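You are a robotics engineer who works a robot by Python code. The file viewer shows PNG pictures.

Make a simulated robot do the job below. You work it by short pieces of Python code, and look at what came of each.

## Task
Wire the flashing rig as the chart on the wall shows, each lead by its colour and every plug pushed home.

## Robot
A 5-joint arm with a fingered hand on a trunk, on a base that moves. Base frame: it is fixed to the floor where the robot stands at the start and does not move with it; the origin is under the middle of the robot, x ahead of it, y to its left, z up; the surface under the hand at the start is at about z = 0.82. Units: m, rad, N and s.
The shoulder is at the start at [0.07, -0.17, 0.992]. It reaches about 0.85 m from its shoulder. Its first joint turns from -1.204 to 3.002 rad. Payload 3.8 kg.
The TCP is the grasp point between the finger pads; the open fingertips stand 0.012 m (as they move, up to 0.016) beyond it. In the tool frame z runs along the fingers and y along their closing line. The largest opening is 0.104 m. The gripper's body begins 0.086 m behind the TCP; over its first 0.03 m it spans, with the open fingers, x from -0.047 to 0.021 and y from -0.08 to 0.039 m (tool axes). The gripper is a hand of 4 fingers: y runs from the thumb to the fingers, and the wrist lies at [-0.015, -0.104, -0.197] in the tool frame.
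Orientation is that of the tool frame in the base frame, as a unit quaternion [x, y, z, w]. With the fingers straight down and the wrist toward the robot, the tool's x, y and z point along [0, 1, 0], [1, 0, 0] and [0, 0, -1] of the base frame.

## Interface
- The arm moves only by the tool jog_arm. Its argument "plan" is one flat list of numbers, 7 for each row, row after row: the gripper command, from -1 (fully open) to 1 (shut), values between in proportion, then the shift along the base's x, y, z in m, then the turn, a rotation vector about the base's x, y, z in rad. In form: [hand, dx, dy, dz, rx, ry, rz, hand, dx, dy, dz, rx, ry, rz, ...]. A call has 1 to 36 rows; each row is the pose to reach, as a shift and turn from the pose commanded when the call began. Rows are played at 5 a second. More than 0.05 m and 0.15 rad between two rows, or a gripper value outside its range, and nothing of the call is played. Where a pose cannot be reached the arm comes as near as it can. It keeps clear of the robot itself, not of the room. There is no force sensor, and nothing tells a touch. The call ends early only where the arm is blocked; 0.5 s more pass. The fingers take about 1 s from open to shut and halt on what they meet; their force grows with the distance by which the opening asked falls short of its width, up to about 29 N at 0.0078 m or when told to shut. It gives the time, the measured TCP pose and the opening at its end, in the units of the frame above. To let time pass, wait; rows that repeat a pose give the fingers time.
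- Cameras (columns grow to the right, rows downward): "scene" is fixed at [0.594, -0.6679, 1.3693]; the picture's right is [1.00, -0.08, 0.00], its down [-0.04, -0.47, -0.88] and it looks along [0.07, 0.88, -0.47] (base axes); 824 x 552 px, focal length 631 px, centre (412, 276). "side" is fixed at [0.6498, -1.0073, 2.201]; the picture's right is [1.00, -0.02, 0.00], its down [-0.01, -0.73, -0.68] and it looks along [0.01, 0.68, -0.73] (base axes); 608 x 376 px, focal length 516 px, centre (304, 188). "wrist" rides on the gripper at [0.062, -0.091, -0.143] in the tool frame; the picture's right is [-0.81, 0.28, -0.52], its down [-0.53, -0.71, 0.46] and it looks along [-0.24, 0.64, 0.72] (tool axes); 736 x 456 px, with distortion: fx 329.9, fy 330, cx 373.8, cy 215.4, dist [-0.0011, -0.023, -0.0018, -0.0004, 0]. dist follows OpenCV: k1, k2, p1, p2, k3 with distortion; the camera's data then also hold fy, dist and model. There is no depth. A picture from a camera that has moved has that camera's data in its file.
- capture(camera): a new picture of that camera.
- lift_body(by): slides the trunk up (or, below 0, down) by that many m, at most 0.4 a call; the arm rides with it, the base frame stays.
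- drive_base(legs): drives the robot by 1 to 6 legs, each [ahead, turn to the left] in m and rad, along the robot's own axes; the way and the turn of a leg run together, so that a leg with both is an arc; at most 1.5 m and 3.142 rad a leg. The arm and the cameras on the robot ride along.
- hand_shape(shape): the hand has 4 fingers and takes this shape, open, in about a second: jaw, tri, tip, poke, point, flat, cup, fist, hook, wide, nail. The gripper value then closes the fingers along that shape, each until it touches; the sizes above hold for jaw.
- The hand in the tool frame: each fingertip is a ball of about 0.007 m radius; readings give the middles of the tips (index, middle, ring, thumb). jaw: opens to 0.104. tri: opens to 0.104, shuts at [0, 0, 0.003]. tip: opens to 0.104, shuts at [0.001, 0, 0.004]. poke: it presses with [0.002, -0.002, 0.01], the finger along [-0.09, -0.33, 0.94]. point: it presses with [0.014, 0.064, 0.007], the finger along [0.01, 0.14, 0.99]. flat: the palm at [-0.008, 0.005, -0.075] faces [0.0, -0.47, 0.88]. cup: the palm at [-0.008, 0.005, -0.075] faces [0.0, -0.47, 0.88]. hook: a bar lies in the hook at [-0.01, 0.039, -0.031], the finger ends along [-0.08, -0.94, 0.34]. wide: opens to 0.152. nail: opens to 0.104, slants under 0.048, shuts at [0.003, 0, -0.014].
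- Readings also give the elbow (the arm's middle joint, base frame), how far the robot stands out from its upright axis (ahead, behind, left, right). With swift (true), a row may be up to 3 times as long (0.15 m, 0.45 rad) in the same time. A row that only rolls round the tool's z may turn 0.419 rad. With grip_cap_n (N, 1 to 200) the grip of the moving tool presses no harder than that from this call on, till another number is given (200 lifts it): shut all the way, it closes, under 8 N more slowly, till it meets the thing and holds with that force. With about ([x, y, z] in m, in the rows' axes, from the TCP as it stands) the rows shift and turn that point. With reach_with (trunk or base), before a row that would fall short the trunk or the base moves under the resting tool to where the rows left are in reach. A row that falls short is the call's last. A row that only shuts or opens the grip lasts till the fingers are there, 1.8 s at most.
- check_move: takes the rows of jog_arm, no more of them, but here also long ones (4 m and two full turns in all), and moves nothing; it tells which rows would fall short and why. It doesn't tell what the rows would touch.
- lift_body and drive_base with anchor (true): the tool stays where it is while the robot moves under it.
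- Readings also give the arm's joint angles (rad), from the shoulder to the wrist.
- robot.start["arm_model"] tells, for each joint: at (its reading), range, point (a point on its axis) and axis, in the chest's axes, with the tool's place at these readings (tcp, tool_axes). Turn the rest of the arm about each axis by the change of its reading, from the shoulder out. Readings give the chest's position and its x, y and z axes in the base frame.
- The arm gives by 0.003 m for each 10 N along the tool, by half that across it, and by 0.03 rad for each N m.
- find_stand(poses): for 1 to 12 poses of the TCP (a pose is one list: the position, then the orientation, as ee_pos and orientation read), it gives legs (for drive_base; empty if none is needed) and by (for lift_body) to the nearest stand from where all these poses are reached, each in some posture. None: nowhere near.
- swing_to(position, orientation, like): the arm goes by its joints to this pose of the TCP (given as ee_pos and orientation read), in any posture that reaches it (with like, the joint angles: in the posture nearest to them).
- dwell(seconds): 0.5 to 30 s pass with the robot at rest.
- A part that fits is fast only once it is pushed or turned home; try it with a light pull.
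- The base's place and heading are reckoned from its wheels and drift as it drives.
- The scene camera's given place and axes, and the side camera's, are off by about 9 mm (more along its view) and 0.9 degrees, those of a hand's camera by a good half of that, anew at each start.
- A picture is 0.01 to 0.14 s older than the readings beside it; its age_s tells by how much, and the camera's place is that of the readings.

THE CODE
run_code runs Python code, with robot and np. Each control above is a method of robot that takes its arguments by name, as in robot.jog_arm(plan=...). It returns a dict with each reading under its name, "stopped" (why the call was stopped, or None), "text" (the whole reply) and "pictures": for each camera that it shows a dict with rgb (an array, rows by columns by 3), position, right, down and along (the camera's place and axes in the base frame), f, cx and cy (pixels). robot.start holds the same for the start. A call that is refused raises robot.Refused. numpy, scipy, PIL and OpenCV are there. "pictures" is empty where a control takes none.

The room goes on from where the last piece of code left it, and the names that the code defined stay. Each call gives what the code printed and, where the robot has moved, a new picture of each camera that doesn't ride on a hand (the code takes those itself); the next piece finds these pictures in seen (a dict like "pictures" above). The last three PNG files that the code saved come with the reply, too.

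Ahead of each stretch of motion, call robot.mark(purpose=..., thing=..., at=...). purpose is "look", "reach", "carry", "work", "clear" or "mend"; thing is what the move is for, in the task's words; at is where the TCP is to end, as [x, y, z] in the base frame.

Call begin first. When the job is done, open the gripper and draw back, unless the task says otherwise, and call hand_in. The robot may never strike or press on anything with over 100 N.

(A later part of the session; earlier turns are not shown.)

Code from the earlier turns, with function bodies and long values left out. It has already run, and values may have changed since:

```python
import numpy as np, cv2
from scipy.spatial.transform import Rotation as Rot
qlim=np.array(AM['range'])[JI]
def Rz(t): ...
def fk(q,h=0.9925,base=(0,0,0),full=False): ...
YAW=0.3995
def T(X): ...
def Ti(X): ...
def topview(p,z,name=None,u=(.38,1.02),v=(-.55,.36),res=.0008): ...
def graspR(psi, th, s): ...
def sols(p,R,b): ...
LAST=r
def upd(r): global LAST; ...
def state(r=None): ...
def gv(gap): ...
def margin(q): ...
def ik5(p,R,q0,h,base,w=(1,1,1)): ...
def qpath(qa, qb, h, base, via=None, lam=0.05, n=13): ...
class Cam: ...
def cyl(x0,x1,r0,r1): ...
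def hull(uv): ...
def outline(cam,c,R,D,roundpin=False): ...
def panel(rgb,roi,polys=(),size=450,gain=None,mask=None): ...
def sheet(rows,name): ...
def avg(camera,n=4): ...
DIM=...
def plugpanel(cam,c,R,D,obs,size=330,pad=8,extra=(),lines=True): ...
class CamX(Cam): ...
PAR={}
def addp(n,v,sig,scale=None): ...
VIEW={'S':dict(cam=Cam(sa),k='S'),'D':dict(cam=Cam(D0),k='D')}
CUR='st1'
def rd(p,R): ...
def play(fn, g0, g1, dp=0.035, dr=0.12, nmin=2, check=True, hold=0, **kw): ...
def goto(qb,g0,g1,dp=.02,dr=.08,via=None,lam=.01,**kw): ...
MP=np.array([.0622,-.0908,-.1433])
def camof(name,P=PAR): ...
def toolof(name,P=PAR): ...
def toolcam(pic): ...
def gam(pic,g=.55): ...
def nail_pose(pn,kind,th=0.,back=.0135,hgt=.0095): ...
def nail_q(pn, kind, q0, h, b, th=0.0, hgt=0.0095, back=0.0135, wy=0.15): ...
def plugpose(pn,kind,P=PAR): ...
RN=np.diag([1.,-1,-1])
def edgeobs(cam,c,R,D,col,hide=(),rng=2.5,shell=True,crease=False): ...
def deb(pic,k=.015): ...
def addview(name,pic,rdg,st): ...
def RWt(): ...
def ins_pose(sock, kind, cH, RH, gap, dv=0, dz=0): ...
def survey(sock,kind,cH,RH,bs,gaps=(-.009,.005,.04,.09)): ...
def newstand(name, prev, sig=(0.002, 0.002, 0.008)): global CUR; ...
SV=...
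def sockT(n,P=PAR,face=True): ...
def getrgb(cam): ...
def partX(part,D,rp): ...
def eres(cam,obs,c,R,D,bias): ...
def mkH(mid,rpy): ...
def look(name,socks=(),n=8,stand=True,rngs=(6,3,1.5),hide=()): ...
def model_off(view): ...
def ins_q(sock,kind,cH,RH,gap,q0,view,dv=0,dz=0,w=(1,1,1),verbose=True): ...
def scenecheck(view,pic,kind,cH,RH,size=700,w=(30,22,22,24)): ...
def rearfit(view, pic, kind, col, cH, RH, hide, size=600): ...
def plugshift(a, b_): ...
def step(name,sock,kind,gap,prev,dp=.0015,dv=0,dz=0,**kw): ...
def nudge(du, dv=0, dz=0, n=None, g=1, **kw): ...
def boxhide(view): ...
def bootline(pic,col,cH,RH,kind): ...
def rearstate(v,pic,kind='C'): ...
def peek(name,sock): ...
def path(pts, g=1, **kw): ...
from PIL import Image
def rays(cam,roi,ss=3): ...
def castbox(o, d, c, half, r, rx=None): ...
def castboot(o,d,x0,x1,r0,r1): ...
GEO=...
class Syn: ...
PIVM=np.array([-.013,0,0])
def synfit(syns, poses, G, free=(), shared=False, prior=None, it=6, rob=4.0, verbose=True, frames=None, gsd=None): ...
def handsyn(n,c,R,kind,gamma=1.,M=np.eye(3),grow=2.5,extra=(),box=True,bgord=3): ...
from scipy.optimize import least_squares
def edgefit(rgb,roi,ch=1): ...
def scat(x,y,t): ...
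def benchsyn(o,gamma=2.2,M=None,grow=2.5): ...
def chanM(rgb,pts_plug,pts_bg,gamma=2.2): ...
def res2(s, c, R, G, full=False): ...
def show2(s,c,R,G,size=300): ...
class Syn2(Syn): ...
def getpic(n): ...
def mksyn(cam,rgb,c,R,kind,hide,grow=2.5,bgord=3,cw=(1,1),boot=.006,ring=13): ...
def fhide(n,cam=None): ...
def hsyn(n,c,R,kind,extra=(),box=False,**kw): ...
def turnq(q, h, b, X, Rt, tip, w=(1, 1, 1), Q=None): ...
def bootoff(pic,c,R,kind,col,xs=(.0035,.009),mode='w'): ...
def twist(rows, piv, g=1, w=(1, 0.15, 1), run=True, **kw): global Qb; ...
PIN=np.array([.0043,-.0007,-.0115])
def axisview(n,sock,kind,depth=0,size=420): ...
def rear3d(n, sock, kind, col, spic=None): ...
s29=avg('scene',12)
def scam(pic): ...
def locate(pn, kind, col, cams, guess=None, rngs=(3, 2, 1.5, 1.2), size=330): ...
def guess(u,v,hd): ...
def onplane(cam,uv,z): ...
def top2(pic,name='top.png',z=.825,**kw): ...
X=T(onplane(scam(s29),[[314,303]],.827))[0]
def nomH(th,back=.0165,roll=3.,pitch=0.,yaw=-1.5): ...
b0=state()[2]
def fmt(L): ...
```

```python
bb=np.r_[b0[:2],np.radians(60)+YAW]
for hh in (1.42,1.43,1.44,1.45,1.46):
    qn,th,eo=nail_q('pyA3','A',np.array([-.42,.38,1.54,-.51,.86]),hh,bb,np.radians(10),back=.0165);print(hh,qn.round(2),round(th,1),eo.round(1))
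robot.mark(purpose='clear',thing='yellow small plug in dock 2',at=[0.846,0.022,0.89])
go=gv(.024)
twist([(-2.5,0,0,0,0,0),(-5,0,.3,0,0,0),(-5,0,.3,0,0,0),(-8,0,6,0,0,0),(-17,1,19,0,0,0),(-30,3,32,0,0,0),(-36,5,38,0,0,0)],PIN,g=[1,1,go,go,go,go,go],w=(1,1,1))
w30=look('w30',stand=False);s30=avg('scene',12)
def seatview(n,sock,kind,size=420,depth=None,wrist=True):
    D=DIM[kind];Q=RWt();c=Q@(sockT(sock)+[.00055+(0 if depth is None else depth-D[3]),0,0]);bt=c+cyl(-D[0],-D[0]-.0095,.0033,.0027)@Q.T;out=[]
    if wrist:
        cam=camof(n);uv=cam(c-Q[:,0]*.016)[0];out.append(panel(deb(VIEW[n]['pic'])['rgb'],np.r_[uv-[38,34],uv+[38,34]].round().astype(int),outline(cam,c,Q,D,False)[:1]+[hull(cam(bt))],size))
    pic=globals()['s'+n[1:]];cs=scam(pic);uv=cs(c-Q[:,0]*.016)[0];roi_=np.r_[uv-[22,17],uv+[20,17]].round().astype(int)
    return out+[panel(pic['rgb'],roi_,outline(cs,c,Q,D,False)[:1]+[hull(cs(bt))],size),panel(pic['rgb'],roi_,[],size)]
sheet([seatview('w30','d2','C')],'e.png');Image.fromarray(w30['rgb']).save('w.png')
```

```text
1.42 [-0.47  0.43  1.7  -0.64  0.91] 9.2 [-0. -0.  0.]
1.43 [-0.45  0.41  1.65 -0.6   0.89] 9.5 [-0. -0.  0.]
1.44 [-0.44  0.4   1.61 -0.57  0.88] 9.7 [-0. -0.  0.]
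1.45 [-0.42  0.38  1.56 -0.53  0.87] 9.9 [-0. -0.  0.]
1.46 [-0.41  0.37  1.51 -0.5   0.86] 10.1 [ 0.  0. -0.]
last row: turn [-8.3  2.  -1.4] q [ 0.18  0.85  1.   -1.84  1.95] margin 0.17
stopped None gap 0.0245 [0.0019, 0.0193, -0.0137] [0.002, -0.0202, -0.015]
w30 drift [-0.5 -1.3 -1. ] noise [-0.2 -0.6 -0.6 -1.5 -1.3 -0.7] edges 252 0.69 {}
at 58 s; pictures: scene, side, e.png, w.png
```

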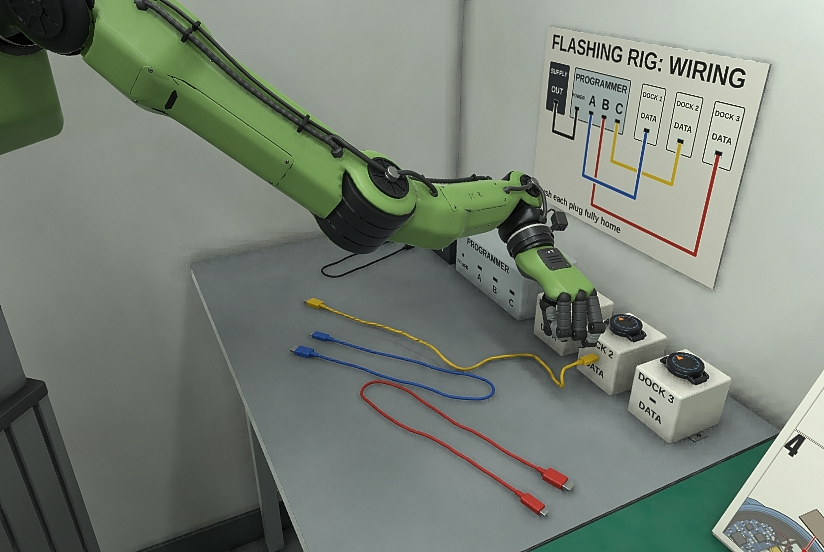

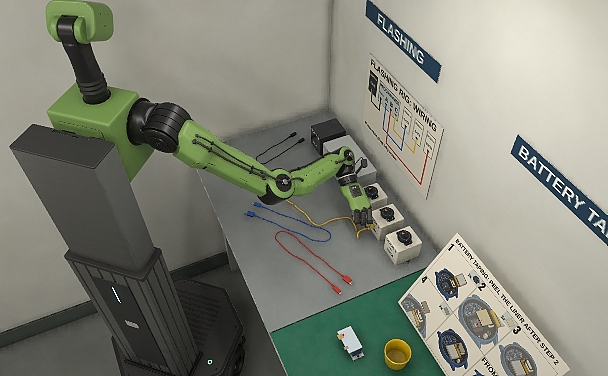

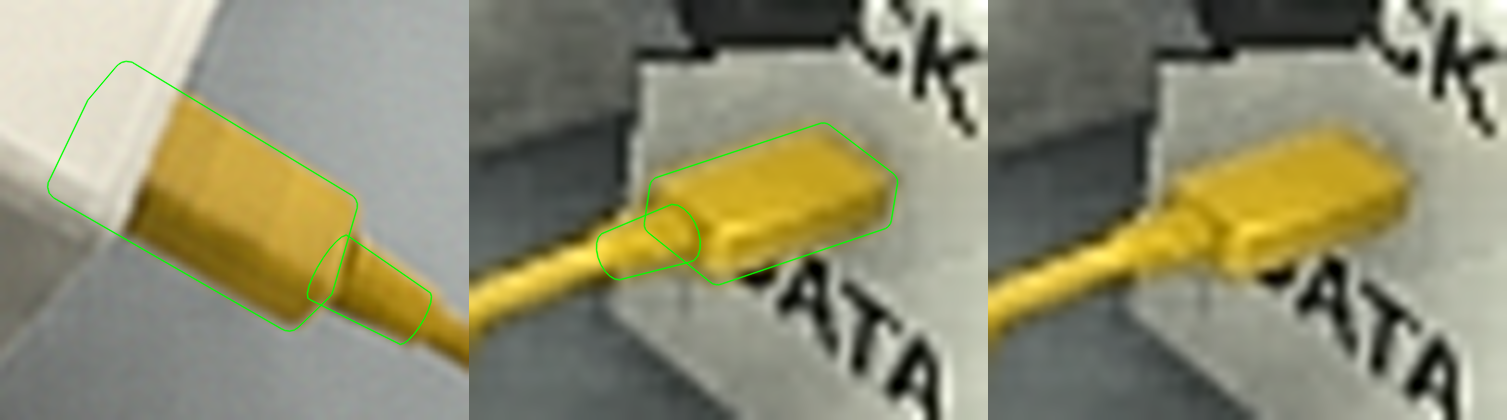

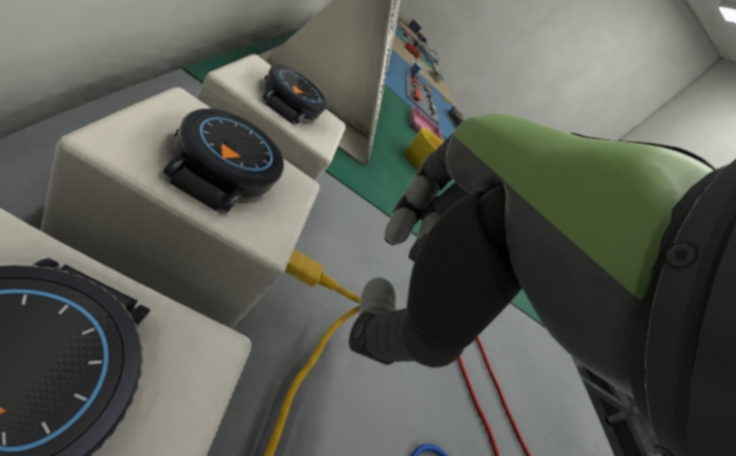

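```python
c,Rp=plugpose('pyA3','A');robot.mark(purpose='reach',thing='yellow wide plug',at=[float(v) for v in (c-Rp[:,0]*.0165+[0,0,-.01]).round(3)])
q,h,b=state();upd(robot.lift_body(by=1.44-h));q,h,b=state();print(h,T(np.array(LAST['ee_pos'])))
r=upd(robot.drive_base(legs=[[0,float(np.radians(60)+YAW-b[2])]]));print(r['stopped']);newstand('st4','st3');q,h,b=state();print(q,h,b,np.degrees(b[2]-YAW),T(np.array(LAST['ee_pos'])))
w31=look('w31',['C','B','A'] if False else ());Image.fromarray(w31['rgb']).save('w.png')
qg,th,eo=nail_q('pyA3','A',np.array([-.42,.38,1.54,-.51,.86]),h,b,np.radians(10),back=.0165,hgt=.036);print(qg,th,eo)
pa=fk(q,h,b)[0];pb=fk(qg,h,b)[0];sp=qpath(q,qg,h,b,via=[pb+[0,0,.07]],lam=.01)
for t in np.linspace(0,1,9):
    p,R,P,A=fk(sp(t),h,b,True);print(sp(t).round(2),T(p).round(3),'z axis',T(R[:,2]).round(2),'wrist',T(P[3]).round(3),'cam',T(p+R@MP).round(3),'elbow',T(P[2]).round(3))
```

```text
1.4404 [ 0.7905 -0.3071  0.995 ]
None
[ 0.185  0.852  1.005 -1.84   1.946] 1.4404 [ 0.1335 -0.0006  1.4484] 60.09689644655869 [ 0.8299 -0.1565  0.9966]
w31 drift [-0.6 -1.8 -0.3] noise [-0.  -0.  -1.1 -2.4  0.5  0.2] edges 257 0.89 {}
[-0.4836  0.4286  1.7313 -0.6455  0.9206] 9.888632898359946 [-0.    -0.001  0.   ]
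[ 0.18  0.85  1.   -1.84  1.95] [ 0.832 -0.157  0.997] z axis [ 0.   -0.32 -0.95] wrist [ 0.797 -0.     1.153] cam [ 0.875 -0.016  1.101] elbow [ 0.561 -0.143  1.226]
[ 0.14  0.75  1.2  -1.97  1.77] [ 0.772 -0.101  0.974] z axis [-0.15 -0.31 -0.94] wrist [0.746 0.047 1.14 ] cam [0.813 0.045 1.073] elbow [ 0.537 -0.138  1.199]
[ 0.03  0.67  1.45 -1.97  1.61] [ 0.719 -0.051  0.953] z axis [-0.2  -0.28 -0.94] wrist [0.68  0.074 1.134] cam [0.735 0.095 1.058] elbow [ 0.506 -0.148  1.175]
[-0.16  0.62  1.74 -1.82  1.49] [ 0.666 -0.018  0.935] z axis [-0.16 -0.22 -0.96] wrist [0.599 0.064 1.133] cam [0.638 0.11  1.059] elbow [ 0.468 -0.187  1.163]
[-0.34  0.59  1.9  -1.49  1.39] [0.628 0.015 0.916] z axis [-0.11 -0.08 -0.99] wrist [0.544 0.031 1.123] cam [0.562 0.101 1.061] elbow [ 0.436 -0.229  1.166]
[-0.44  0.55  1.92 -1.21  1.28] [0.598 0.04  0.897] z axis [-0.11  0.03 -0.99] wrist [0.518 0.009 1.103] cam [0.519 0.089 1.052] elbow [ 0.412 -0.248  1.166]
[-0.48  0.5   1.88 -0.98  1.17] [0.576 0.058 0.878] z axis [-0.12  0.11 -0.99] wrist [ 0.503 -0.004  1.08 ] cam [0.491 0.079 1.036] elbow [ 0.392 -0.253  1.163]
[-0.49  0.46  1.81 -0.8   1.05] [0.564 0.069 0.86 ] z axis [-0.11  0.14 -0.98] wrist [ 0.495 -0.013  1.056] cam [0.473 0.07  1.016] elbow [ 0.377 -0.252  1.158]
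[-0.48  0.43  1.73 -0.65  0.92] [0.559 0.072 0.842] z axis [-0.08  0.15 -0.99] wrist [ 0.491 -0.021  1.034] cam [0.462 0.06  0.994] elbow [ 0.368 -0.249  1.153]
at 61 s; pictures: scene, side, w.png
```

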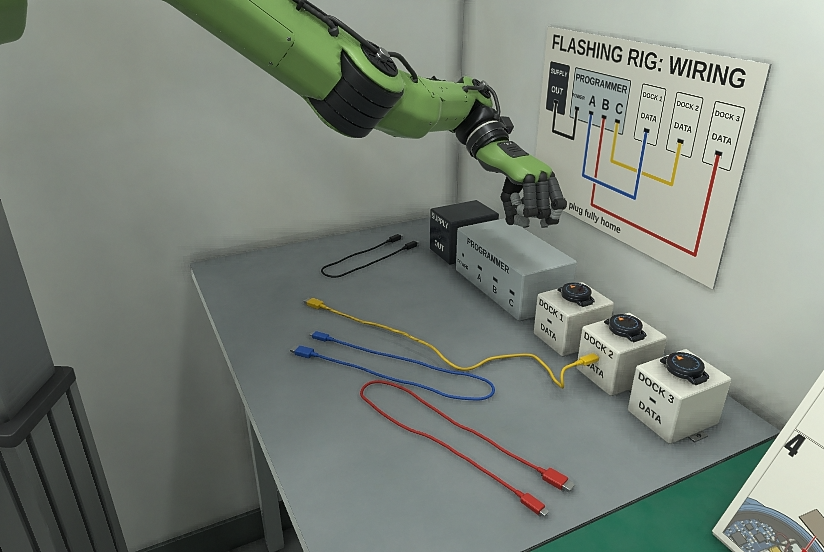

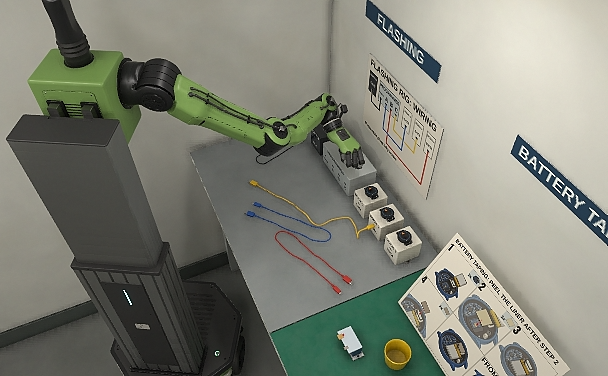

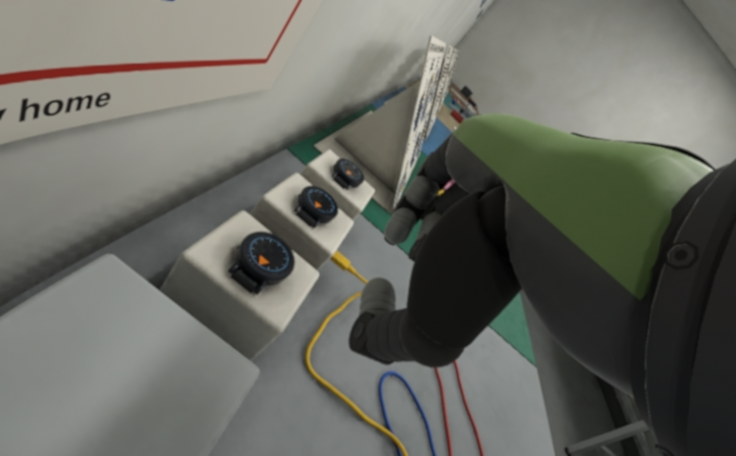

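```python
def smoothpath(qa,qb,h,b,via=(),wp=12.,mg=.1,n=15,wz=0.):
    # quartic Bezier in joint space: TCP near the given Bezier curve, joints smooth and off their limits
    from math import comb
    pa,pb=fk(qa,h,b)[0],fk(qb,h,b)[0];C=np.array([pa]+list(via)+[pb]);ts=np.linspace(0,1,n);bz=lambda C,t: sum(comb(len(C)-1,i)*t**i*(1-t)**(len(C)-1-i)*C[i] for i in range(len(C)))
    tgt=np.array([bz(C,t) for t in np.linspace(0,1,80)]);lin=np.array([qa+(qb-qa)*k/4 for k in (1,2,3)]);m_=min(mg,margin(qa),margin(qb))
    def f(x):
        K=np.r_[[qa],lin+x.reshape(3,5),[qb]];Q=np.array([bz(K,t) for t in ts]);F=[fk(q_,h,b) for q_ in Q];P=np.array([a[0] for a in F]);d=P[:,None]-tgt[None,:-1];e=tgt[1:]-tgt[:-1];s=np.clip((d*e).sum(-1)/(e*e).sum(-1),0,1);d=d-s[...,None]*e;k=np.linalg.norm(d,axis=-1).argmin(1)
        wt=1+3*np.abs(2*ts-1)**3
        return np.r_[(d[np.arange(n),k]*wt[:,None]).ravel()*wp,x*.5,np.maximum(0,qlim[:,0]+m_-Q).ravel()*30,np.maximum(0,Q-qlim[:,1]+m_).ravel()*30,wz*np.array([a[1][:2,2] for a in F]).ravel()]
    x=least_squares(f,np.zeros(15),max_nfev=40).x;K=np.r_[[qa],lin+x.reshape(3,5),[qb]];return lambda t: bz(K,t)
def showpath(sp,h,b,n=9):
    for t in np.linspace(0,1,n):
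        p,R,P,A=fk(sp(t),h,b,True);x=T(R[:,0]);print(sp(t).round(2),T(p).round(3),'z',T(R[:,2]).round(2),'hd',round(np.degrees(np.arctan2(x[1],x[0]))),'wrist',T(P[3]).round(2),'cam',T(p+R@MP).round(2),'elb',T(P[2]).round(2))
sp=smoothpath(q,qg,h,b,[pb+[0,0,.08]]);showpath(sp,h,b)
print(gv(.0245))
```

```text
[ 0.18  0.85  1.   -1.84  1.95] [ 0.832 -0.157  0.997] z [ 0.   -0.32 -0.95] hd 10 wrist [ 0.8  -0.    1.15] cam [ 0.88 -0.02  1.1 ] elb [ 0.56 -0.14  1.23]
[ 0.02  0.85  1.26 -1.84  1.79] [ 0.808 -0.138  0.991] z [-0.01 -0.35 -0.94] hd 26 wrist [0.75 0.01 1.15] cam [0.82 0.01 1.09] elb [ 0.54 -0.17  1.22]
[-0.12  0.84  1.49 -1.8   1.64] [ 0.778 -0.111  0.981] z [-0.01 -0.36 -0.93] hd 44 wrist [0.69 0.02 1.14] cam [0.76 0.04 1.08] elb [ 0.52 -0.2   1.21]
[-0.23  0.81  1.68 -1.71  1.51] [ 0.741 -0.078  0.967] z [-0.   -0.33 -0.94] hd 62 wrist [0.64 0.02 1.14] cam [0.69 0.06 1.07] elb [ 0.51 -0.22  1.21]
[-0.33  0.76  1.83 -1.58  1.38] [ 0.697 -0.041  0.948] z [-0.01 -0.27 -0.96] hd 79 wrist [0.59 0.02 1.14] cam [0.62 0.07 1.07] elb [ 0.48 -0.24  1.2 ]
[-0.41  0.69  1.93 -1.4   1.26] [ 0.65  -0.003  0.929] z [-0.03 -0.17 -0.98] hd 94 wrist [0.55 0.01 1.13] cam [0.56 0.08 1.06] elb [ 0.45 -0.25  1.19]
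[-0.46  0.61  1.95 -1.18  1.14] [0.607 0.031 0.908] z [-0.06 -0.06 -1.  ] hd 105 wrist [0.52 0.   1.11] cam [0.51 0.08 1.05] elb [ 0.42 -0.26  1.18]
[-0.49  0.51  1.89 -0.93  1.03] [0.576 0.059 0.882] z [-0.08  0.06 -0.99] hd 113 wrist [ 0.5  -0.01  1.08] cam [0.48 0.07 1.03] elb [ 0.39 -0.26  1.17]
[-0.48  0.43  1.73 -0.65  0.92] [0.559 0.072 0.842] z [-0.08  0.15 -0.99] hd 119 wrist [ 0.49 -0.02  1.03] cam [0.46 0.06 0.99] elb [ 0.37 -0.25  1.15]
0.5288461538461537
at 61 s; pictures: none, as the robot has not moved
```

```python
play(lambda t: fk(sp(t),h,b),go,gv(.0245),dp=.035,dr=.125)
def snapw(name,n=8):
    pic=avg('wrist',n);addview(name,pic,LAST,CUR);VIEW[name]['pic']=pic;SV[name]=[];globals()[name]=pic;globals()['s'+name[1:]]=avg('scene',10);return pic
snapw('w32');Image.fromarray(w32['rgb']).save('w.png')
cam=camof('w32');c,Rp=plugpose('pyA3','A');sheet([[plugpanel(cam,c,Rp,DIM['A'],[],500,pad=25)]],'e.png')
```

```text
19 rows; stopped None err mm (bench axes) [-2.1463  0.6558 -0.0927] deg 0.1 gap 0.0245 h 1.4404
at 66 s; pictures: scene, side, w.png, e.png
```

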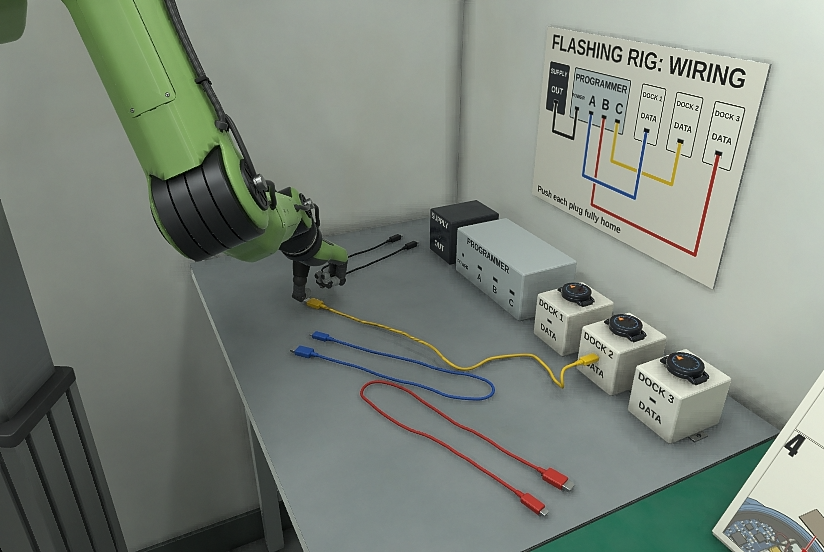

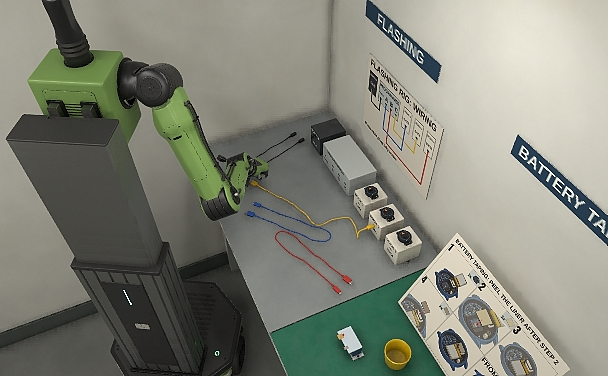

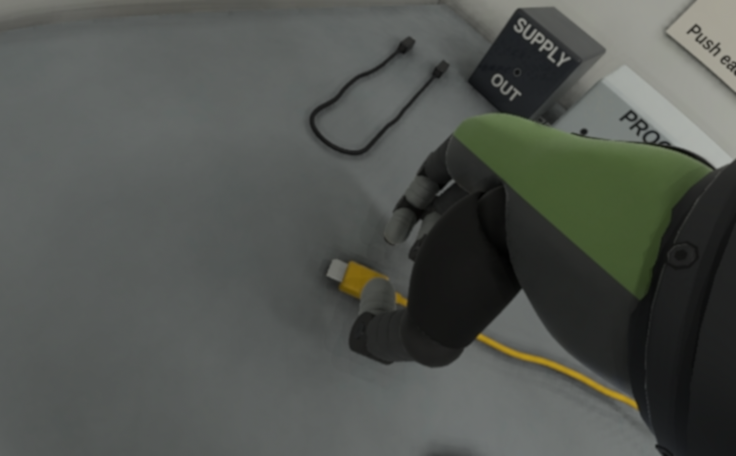

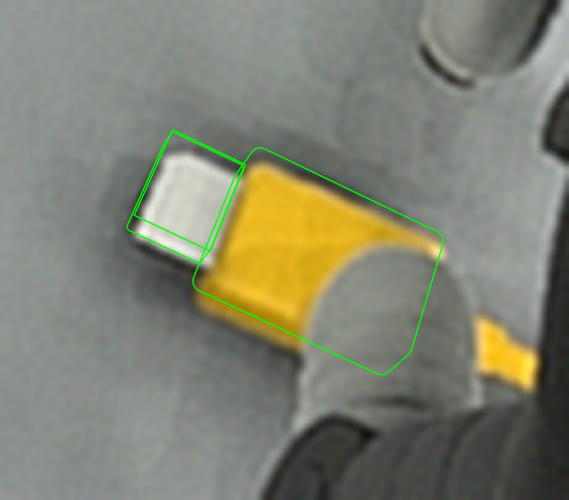

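```python
def pickfit(view,pn,kind,col):
    addp(pn+'w',PAR[pn].copy(),[.01,.01,.2]);return locate(pn+'w',kind,col,[(camof(view),fhide(view),False)],rngs=(3,2,1.3,1),size=420)
def pickq(view,pn,kind,th,back,hgt,dy=0):
    # joints for the pinch, measured from the hand's pose in this view
    q,h,b=state(VIEW[view]['rd']);dp_,dR=model_off(view);qn=q
    for _ in range(4):
        p,R=nail_pose(pn,kind,th,back,hgt);p=p+dp_+R[:,1]*dy;R=dR@R;qn,e,eo=ik5(p,R,qn,h,b,(1,.15,1));th+=np.radians(eo[1])
    print('q',qn.round(2),'theta',round(np.degrees(th),1),'left',eo.round(1),'model-true',T(dp_*1e3).round(1),'tcp z',round(fk(qn,h,b)[0][2],4));return qn,th
pn=pickfit('w32','pyA3','A','y');sheet([pn],'e.png')
qg,th=pickq('w32','pyA3w','A',np.radians(10),.0165,.006);print(LAST['ee_pos'],fk(*state())[0],toolof('w32')[0])
```

```text
pyA3w middle [0.5547 0.0717 0.8258] heading 120.8 rms 0.15
q [-0.44  0.39  1.6  -0.56  0.84] theta 8.6 left [-0. -0.  0.] model-true [ 1.4 -0.1 -0.1] tcp z 0.8122
[0.485, 0.2839, 0.8422] [0.4861 0.2844 0.8419] [0.4843 0.2821 0.842 ]
at 66 s; pictures: e.png
```

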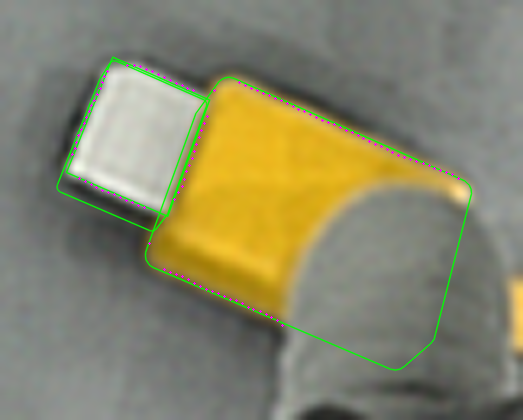

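```python
g_=gv(.0245);goto(qg,g_,g_,dp=.009)
snapw('w33');print(LAST['ee_pos'],LAST['fingertips'][0],LAST['fingertips'][3])
pn=pickfit('w33','pyA3w','A','y');p,R=toolof('w33');c,Rp=plugpose('pyA3ww','A');print('plug in tool: pinch point',(R.T@(c-Rp[:,0]*.0165-p)*1e3).round(2),'rpy',np.degrees(Rot.from_matrix(RN.T@R.T@Rp).as_rotvec()).round(1))
sheet([pn+[panel(deb(w33)['rgb'],[320,200,430,310],[],420)]],'e.png')
```

```text
6 rows; stopped None err mm (bench axes) [-1.106   2.1514  0.2184] deg 0.3 gap 0.0248 h 1.4415
[0.4867, 0.2843, 0.8124] [0.0019, 0.0193, -0.0137] [0.002, -0.0202, -0.015]
pyA3ww middle [0.5542 0.0724 0.8258] heading 120.9 rms 0.18
plug in tool: pinch point [  2.18  -1.91 -12.15] rpy [0.3 8.8 0.1]
at 67 s; pictures: scene, side, e.png
```

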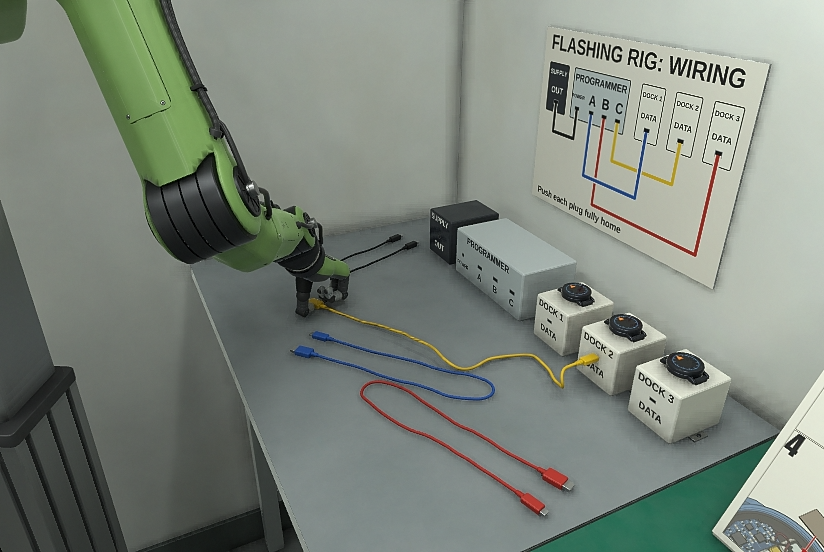

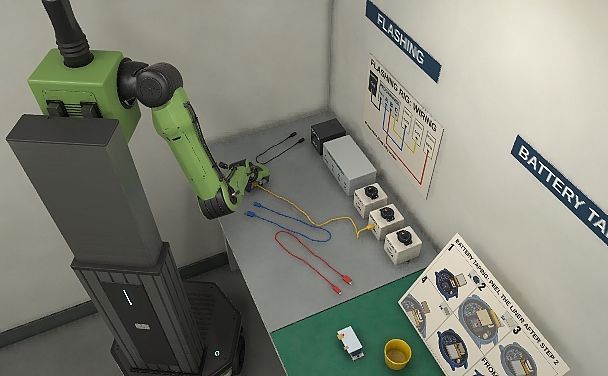

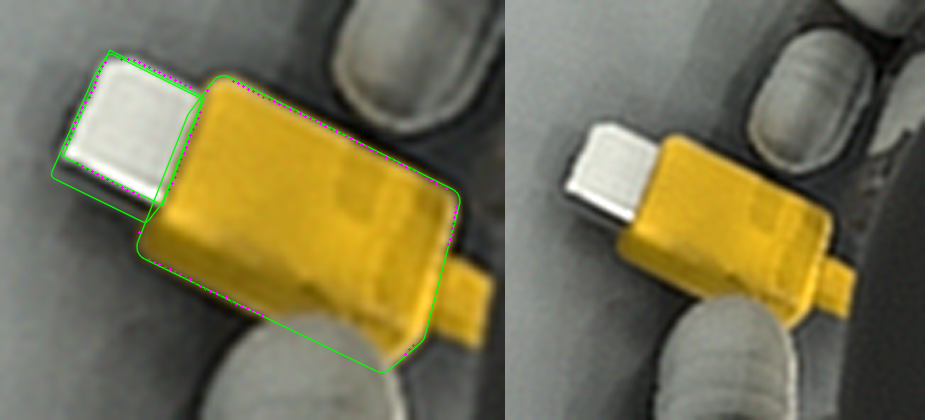

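```python
r=upd(robot.jog_arm(plan=[1,0,0,0,0,0,0],grip_cap_n=5));print(r['finger_gap'],r['fingertips'][0],r['fingertips'][3])
snapw('w34')
robot.mark(purpose='carry',thing='yellow wide plug to socket C',at=[float(v) for v in (RWt()@(sockT('C')+[-.032,0,-.012])).round(3)])
KIND,COL='A','y';cH,RH=R.T@(c-p),R.T@Rp
twist([(0,0,6,0,0,0),(0,0,13,0,0,0),(0,0,21,0,0,0)],PIN,w=(1,1,1),grip_cap_n=20)
snapw('w35')
sheet([[panel(deb(x)['rgb'],[330,210,420,300],[],520) for x in (w33,w34,w35)]],'e.png')
```

```text
0.0149 [0.0029, 0.013, -0.0139] [0.0015, -0.0157, -0.0144]
last row: turn [-0.  -0.2 -0.1] q [-0.47  0.42  1.7  -0.62  0.87] margin 0.68
stopped None gap 0.0113 [0.0042, 0.0138, -0.0127] [0.0028, -0.0148, -0.0149]
at 69 s; pictures: scene, side, e.png
```

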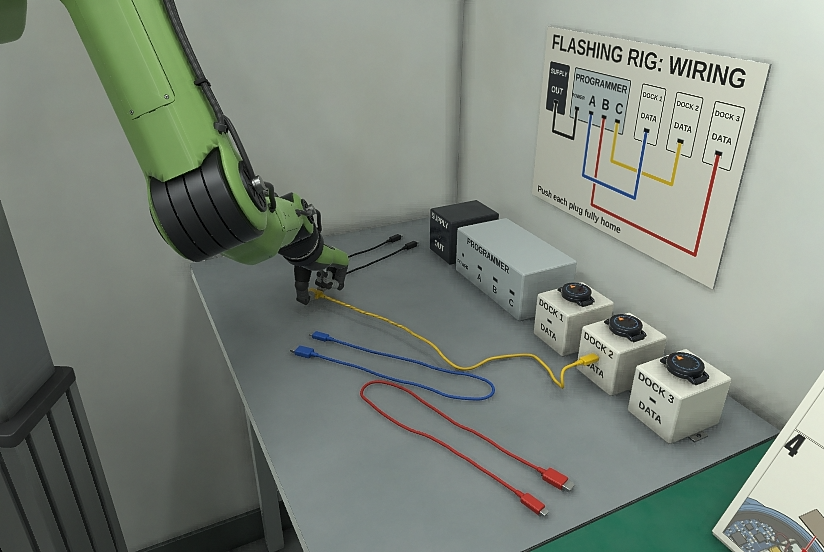

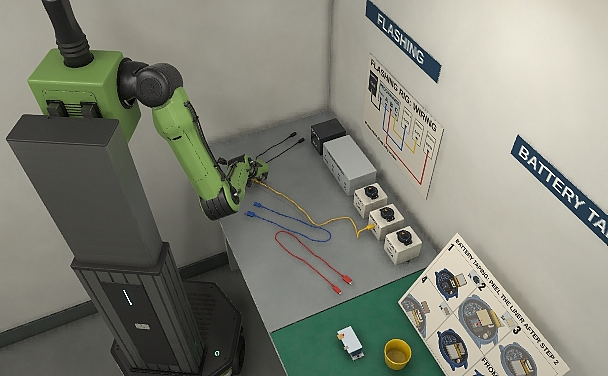

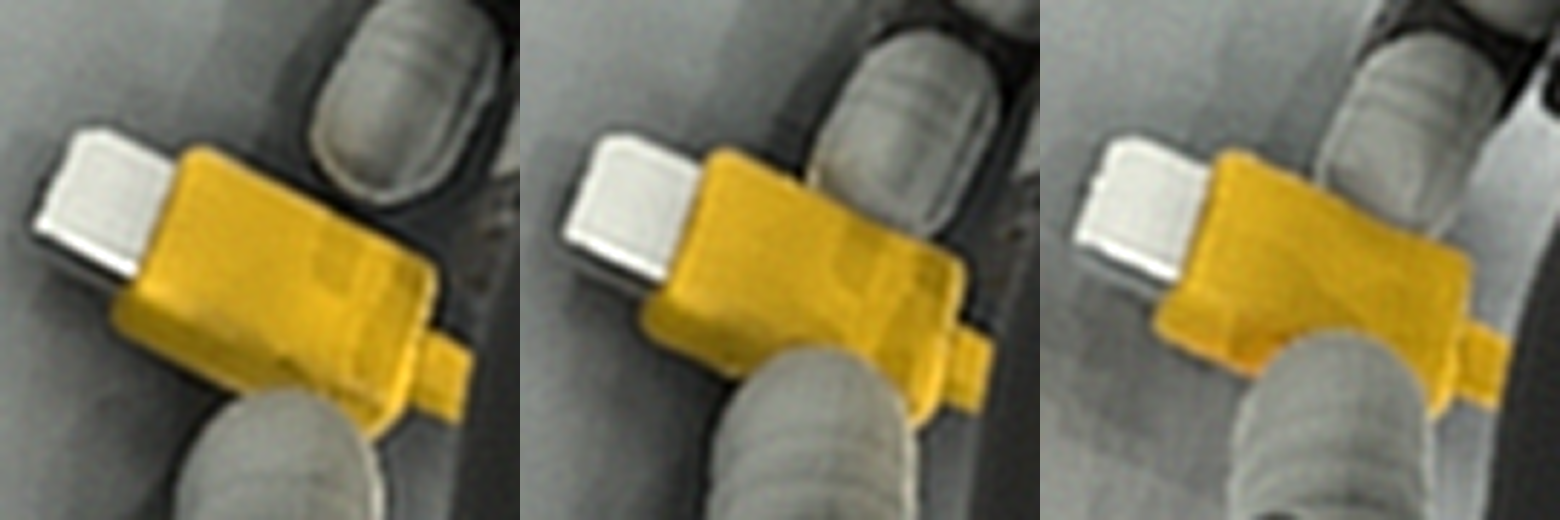

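```python
def vsyn(n,c,R,kind,**kw): return mksyn(camof(n),getpic(n)['rgb'],c,R,kind,fhide(n),**kw)
ps=[plugpose('pyA3w','A'),plugpose('pyA3ww','A')];sy=[vsyn(n,*p_,'A',cw=(.35,1),bgord=4) for n,p_ in zip(('w32','w33'),ps)]
GA=dict(GEO['A'],sig=1.15)
out,GA=synfit(sy,ps,GA,free=('L','W','H','r','l','w','h','b0'),prior=(np.zeros(6),[3,3,1e-4,1e-4,1e-4,8]),it=5,gsd=dict(L=.5,W=.5,H=.5,r=.3,l=.5,w=.4,h=.4,b0=.4))
rows=[s_.show(*o_,GA,330) for s_,o_ in zip(sy,out)]
p,R=toolof('w33');cb,Rb=R.T@(out[1][0]-p),R.T@out[1][1];print('on bench, in tool',((cb+Rb@PIVM)*1e3).round(2),np.degrees(Rot.from_matrix(RN.T@Rb).as_rotvec()).round(1))
for n in ('w33','w34','w35'):
    s_=hsyn(n,cb,Rb,'A',cw=(.35,1),bgord=4);o_,_=synfit([s_],[(cb,Rb)],GA,prior=(np.zeros(6),[3,2,2,15,8,8]),it=5)
rows.append(s_.show(*o_[0],GA,330));sheet(rows,'syn.png');c35,R35=o_[0]
```

```text
mid [483.07 281.96 825.76] tip [464.98 295.34 825.76] rpy [  56.3 -171.    -0. ] sd [0.08 0.07 0.   0.   0.   0.23] rms 0.49
mid [481.63 282.45 825.76] tip [463.52 295.8  825.76] rpy [  56.2 -171.    -0. ] sd [0.08 0.07 0.   0.   0.   0.21] rms 0.8
{'L': (np.float64(26.17), np.float64(0.11)), 'W': (np.float64(17.28), np.float64(0.17)), 'H': (np.float64(8.5), np.float64(0.25)), 'r': (np.float64(2.15), np.float64(0.11)), 'l': (np.float64(8.67), np.float64(0.11)), 'w': (np.float64(12.26), np.float64(0.16)), 'h': (np.float64(4.44), np.float64(0.29)), 'b0': (np.float64(3.25), np.float64(0.15))}
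on bench, in tool [  6.36  -2.17 -11.51] [ 0.2  8.8 -0.1]
mid [  6.03  -1.63 -10.66] tip [27.51 -1.84 -7.83] rpy [-1.   7.5  0.6] sd [0.1  0.16 0.2  0.71 0.4  0.28] rms 0.74
mid [  5.22  -0.9  -10.46] tip [26.58 -1.45 -6.86] rpy [-1.8  9.5  1.6] sd [0.12 0.22 0.28 0.97 0.46 0.32] rms 0.65
mid [  6.08  -1.62 -11.36] tip [27.47 -2.73 -8.09] rpy [3.9 8.8 2.7] sd [0.13 0.21 0.31 0.73 0.38 0.27] rms 0.48
at 69 s; pictures: syn.png
```

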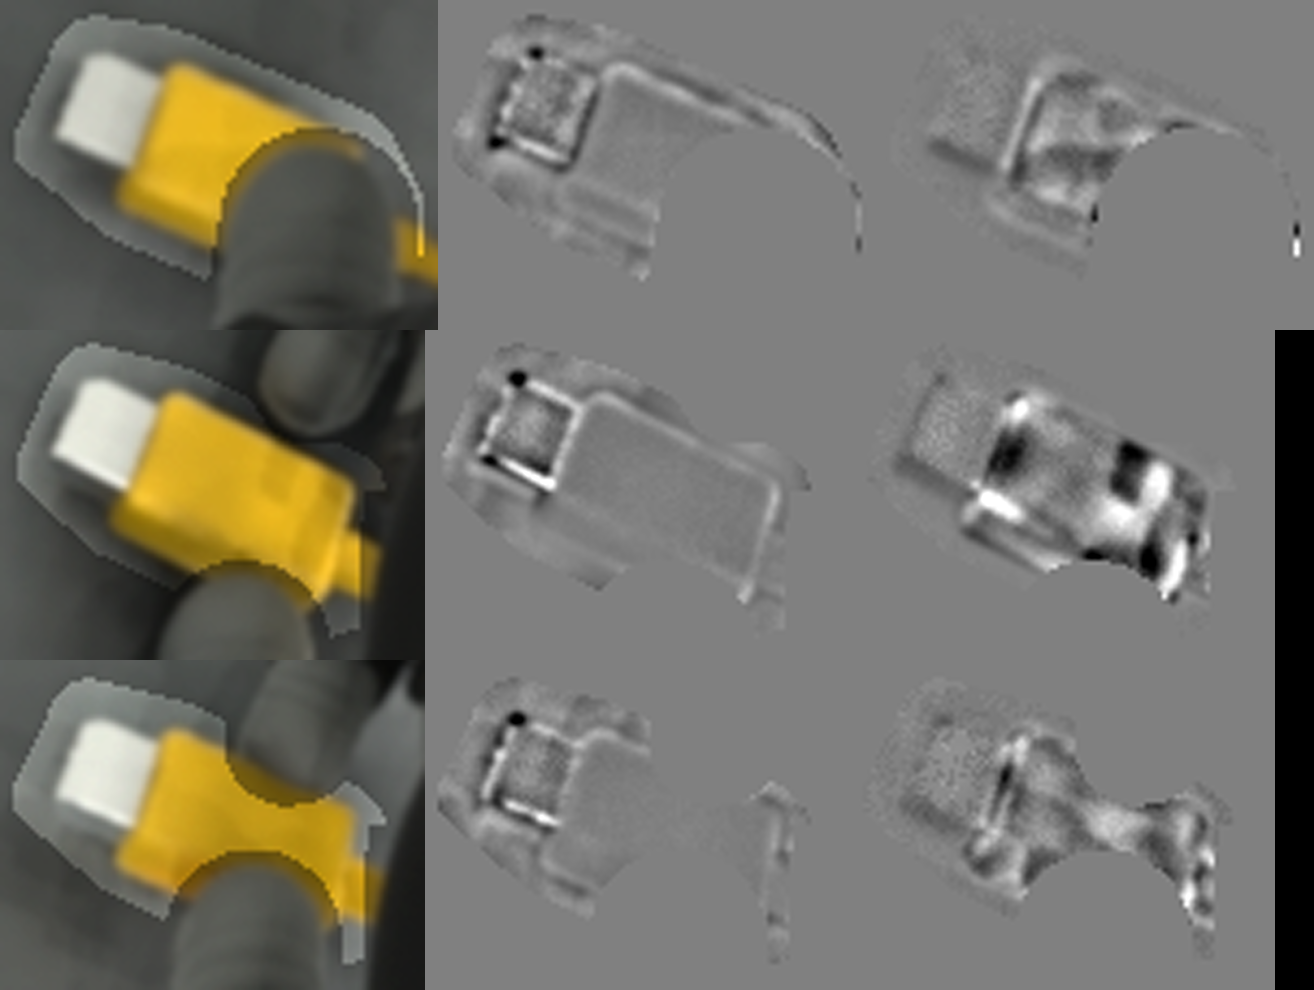

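```python
GEO['A']=GA;DIM['A'][:]=[.026,.017,.0085,.009,.012,.0045]
cH,RH=c35,R35;q,h,b=state()
survey('C','A',cH,RH,[b],gaps=(-.012,0,.045))
for g in (.045,.004,-.012):
    qn=ins_q('C','A',cH,RH,g,np.array([.18,.6,.76,-1.4,2.39]),'w35')
qp=ins_q('C','A',cH,RH,.045,np.array([.18,.6,.76,-1.4,2.39]),'w35');pa,pb=fk(q,h,b)[0],fk(qp,h,b)[0]
sp=smoothpath(q,qp,h,b,[pa+[0,0,.06],pb+Ti([-.07,.02,.03])]);showpath(sp,h,b)
p,R=ins_pose('C','A',cH,RH,.045);print('camera relative to the socket',T(p+R@MP)-sockT('C'))
```

```text
[ 0.122 -0.052] 60.1 1.410 q4 0.58 q6 -1.44 q7 2.30 | 1.424 q4 0.59 q6 -1.43 q7 2.33 | 1.466 q4 0.67 q6 -1.42 q7 2.42
gap 0.045 q [ 0.1739  0.6126  0.8305 -1.5542  2.4329] pos err 0.0 turn left [-2.36  0.72 -0.52] margin 0.45
gap 0.004 q [ 0.3637  0.6428  0.513  -1.3516  2.3332] pos err 0.0 turn left [1.5  0.07 0.01] margin 0.48
gap -0.012 q [ 0.4298  0.6566  0.3907 -1.2366  2.2991] pos err 1e-05 turn left [ 4.13  1.05 -0.53] margin 0.36
gap 0.045 q [ 0.1739  0.6126  0.8305 -1.5542  2.4329] pos err 0.0 turn left [-2.36  0.72 -0.52] margin 0.45
[-0.47  0.42  1.69 -0.62  0.87] [0.56  0.07  0.834] z [-0.07  0.13 -0.99] hd 121 wrist [ 0.49 -0.02  1.03] cam [0.46 0.06 0.98] elb [ 0.37 -0.24  1.15]
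[-0.51  0.54  1.83 -0.82  1.06] [0.583 0.045 0.868] z [-0.07  0.07 -0.99] hd 114 wrist [ 0.51 -0.03  1.07] cam [0.49 0.05 1.02] elb [ 0.4  -0.26  1.17]
[-0.5   0.62  1.82 -1.    1.24] [0.618 0.009 0.875] z [-0.07 -0.   -1.  ] hd 102 wrist [ 0.53 -0.03  1.08] cam [0.53 0.05 1.03] elb [ 0.42 -0.27  1.19]
[-0.45  0.68  1.72 -1.15  1.43] [ 0.662 -0.031  0.873] z [-0.05 -0.06 -1.  ] hd 87 wrist [ 0.57 -0.03  1.08] cam [0.58 0.05 1.02] elb [ 0.44 -0.26  1.19]
[-0.35  0.7   1.57 -1.27  1.62] [ 0.705 -0.066  0.869] z [-0.02 -0.09 -1.  ] hd 69 wrist [ 0.61 -0.03  1.07] cam [0.65 0.04 1.01] elb [ 0.46 -0.24  1.19]
[-0.24  0.69  1.39 -1.36  1.82] [ 0.738 -0.092  0.865] z [ 0.02 -0.09 -1.  ] hd 50 wrist [ 0.64 -0.02  1.06] cam [0.71 0.03 1.  ] elb [ 0.47 -0.21  1.18]
[-0.1   0.67  1.2  -1.44  2.02] [ 0.758 -0.105  0.86 ] z [ 0.06 -0.07 -1.  ] hd 32 wrist [ 0.68 -0.01  1.05] cam [0.75 0.02 0.99] elb [ 0.49 -0.18  1.17]
[ 0.04  0.64  1.01 -1.5   2.23] [ 0.766 -0.106  0.855] z [ 0.12 -0.08 -0.99] hd 15 wrist [0.7  0.01 1.04] cam [0.79 0.01 0.99] elb [ 0.5  -0.14  1.17]
[ 0.17  0.61  0.83 -1.55  2.43] [ 0.767 -0.106  0.855] z [ 0.16 -0.11 -0.98] hd -2 wrist [0.73 0.02 1.03] cam [ 0.81 -0.    1.  ] elb [ 0.51 -0.11  1.17]
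camera relative to the socket [-0.027   0.0958  0.133 ]
at 69 s; pictures: none, as the robot has not moved
```

```python
qp=ins_q('C','A',cH,RH,.058,qp,'w35',dz=.016);pb=fk(qp,h,b)[0]
sp=smoothpath(q,qp,h,b,[pa+[0,0,.06],pb+Ti([-.07,.03,.015])])
play(lambda t: fk(sp(t),h,b),1,1,dp=.025,dr=.11)
def lookw(name,socks=(),**kw):
    pic=look(name,socks,**kw);globals()[name]=pic;globals()['s'+name[1:]]=avg('scene',12);return pic
lookw('w36',['C','B']);Image.fromarray(w36['rgb']).save('w.png');print(LAST['fingertips'][0],LAST['fingertips'][3])
s_=hsyn('w36',cH,RH,'A',bgord=4);o_,_=synfit([s_],[(cH,RH)],GA,prior=(np.zeros(6),[1,.5,.5,6,8,3]),it=5);c36,R36=o_[0]
p,R=toolof('w36');print('boot in the scene picture',bootoff(s36,p+R@c36,R@R36,'A','y')[:2],bootoff(s36,p+R@cH,R@RH,'A','y')[:2])
sheet([s_.show(c36,R36,GA,380),scenecheck('w36',s36,'A',c36,R36,420,(34,22,22,24))],'syn.png')
```

```text
gap 0.058 q [ 0.095   0.6196  0.9949 -1.666   2.4645] pos err 0.0 turn left [-4.15  1.63 -1.13] margin 0.34
23 rows; stopped None err mm (bench axes) [ 0.8653  1.5611 -0.7603] deg 0.27 gap 0.0112 h 1.4414
w36 drift [-0.2 -3.   1.8] noise [ 0.   0.2 -0.3 -0.2  0.   2.6] edges 209 0.37 {'C': array([-0.06,  0.01]), 'B': array([-0.32,  0.28])}
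[0.0039, 0.0114, -0.0133] [0.0039, -0.016, -0.015]
mid [  6.48  -1.02 -10.68] tip [27.84 -0.61 -7.07] rpy [ 4.9  9.6 -1.5] sd [0.06 0.14 0.19 0.46 0.32 0.19] rms 1.96
boot in the scene picture (np.float64(-0.42), np.float64(-0.17)) (np.float64(-0.36), np.float64(-0.12))
at 74 s; pictures: scene, side, w.png, syn.png
```

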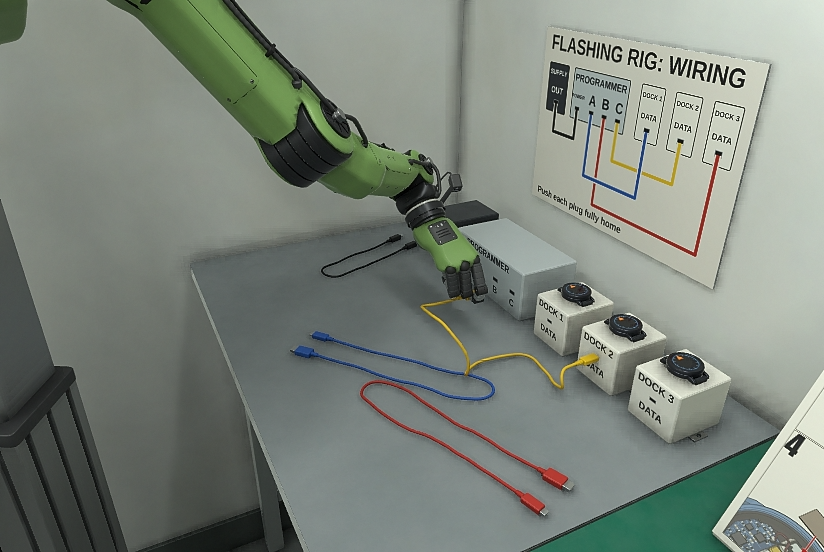

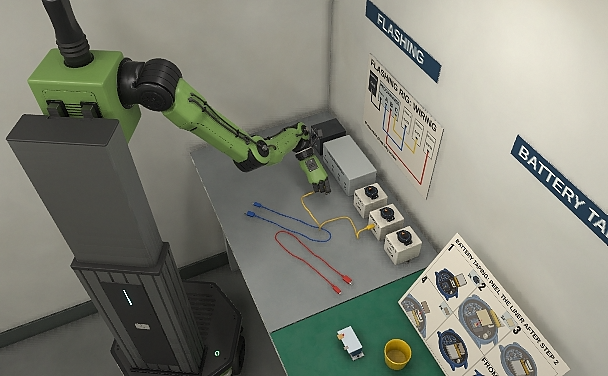

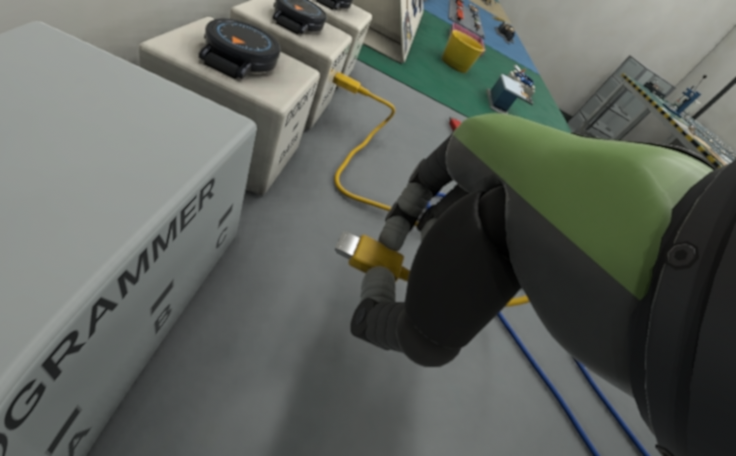

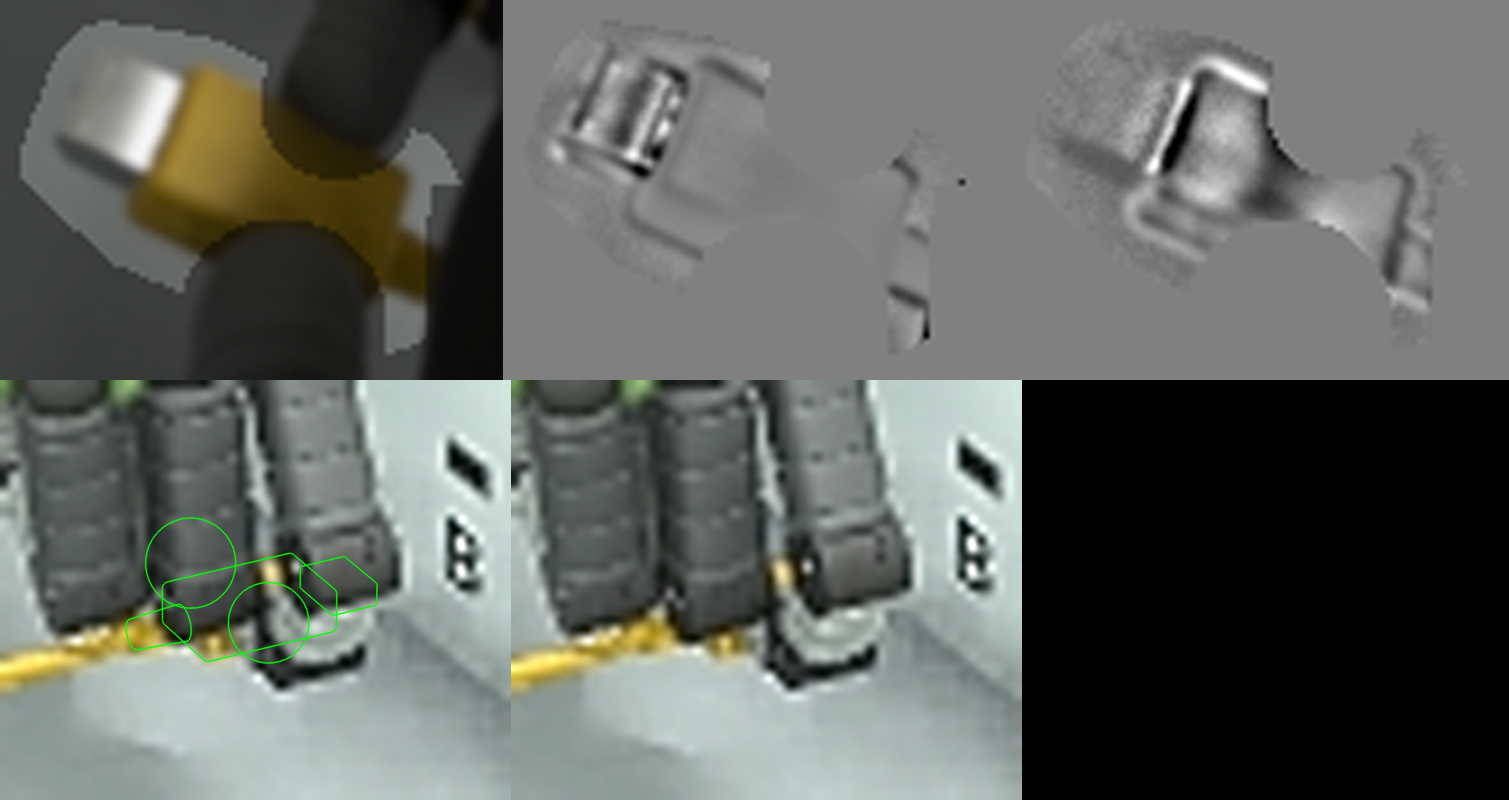

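```python
tc=toolcam(w36);D=DIM['A']
def ov(c,R,kind): D=DIM[kind];return outline(tc,c,R,D,kind=='K')+[hull(tc(c+cyl(-D[0],-D[0]-.0095,.0033,.0027)@R.T))]
sheet([[panel(gam(deb(w35),.8),[328,212,418,300],[],520),panel(gam(deb(w36),.6),[328,212,418,300],[],520)],[panel(gam(deb(w35),.8),[328,212,418,300],ov(c35,R35,'A'),520),panel(gam(deb(w36),.6),[328,212,418,300],ov(c36,R36,'A'),520)]],'e.png')
```

```text
at 74 s; pictures: e.png
```

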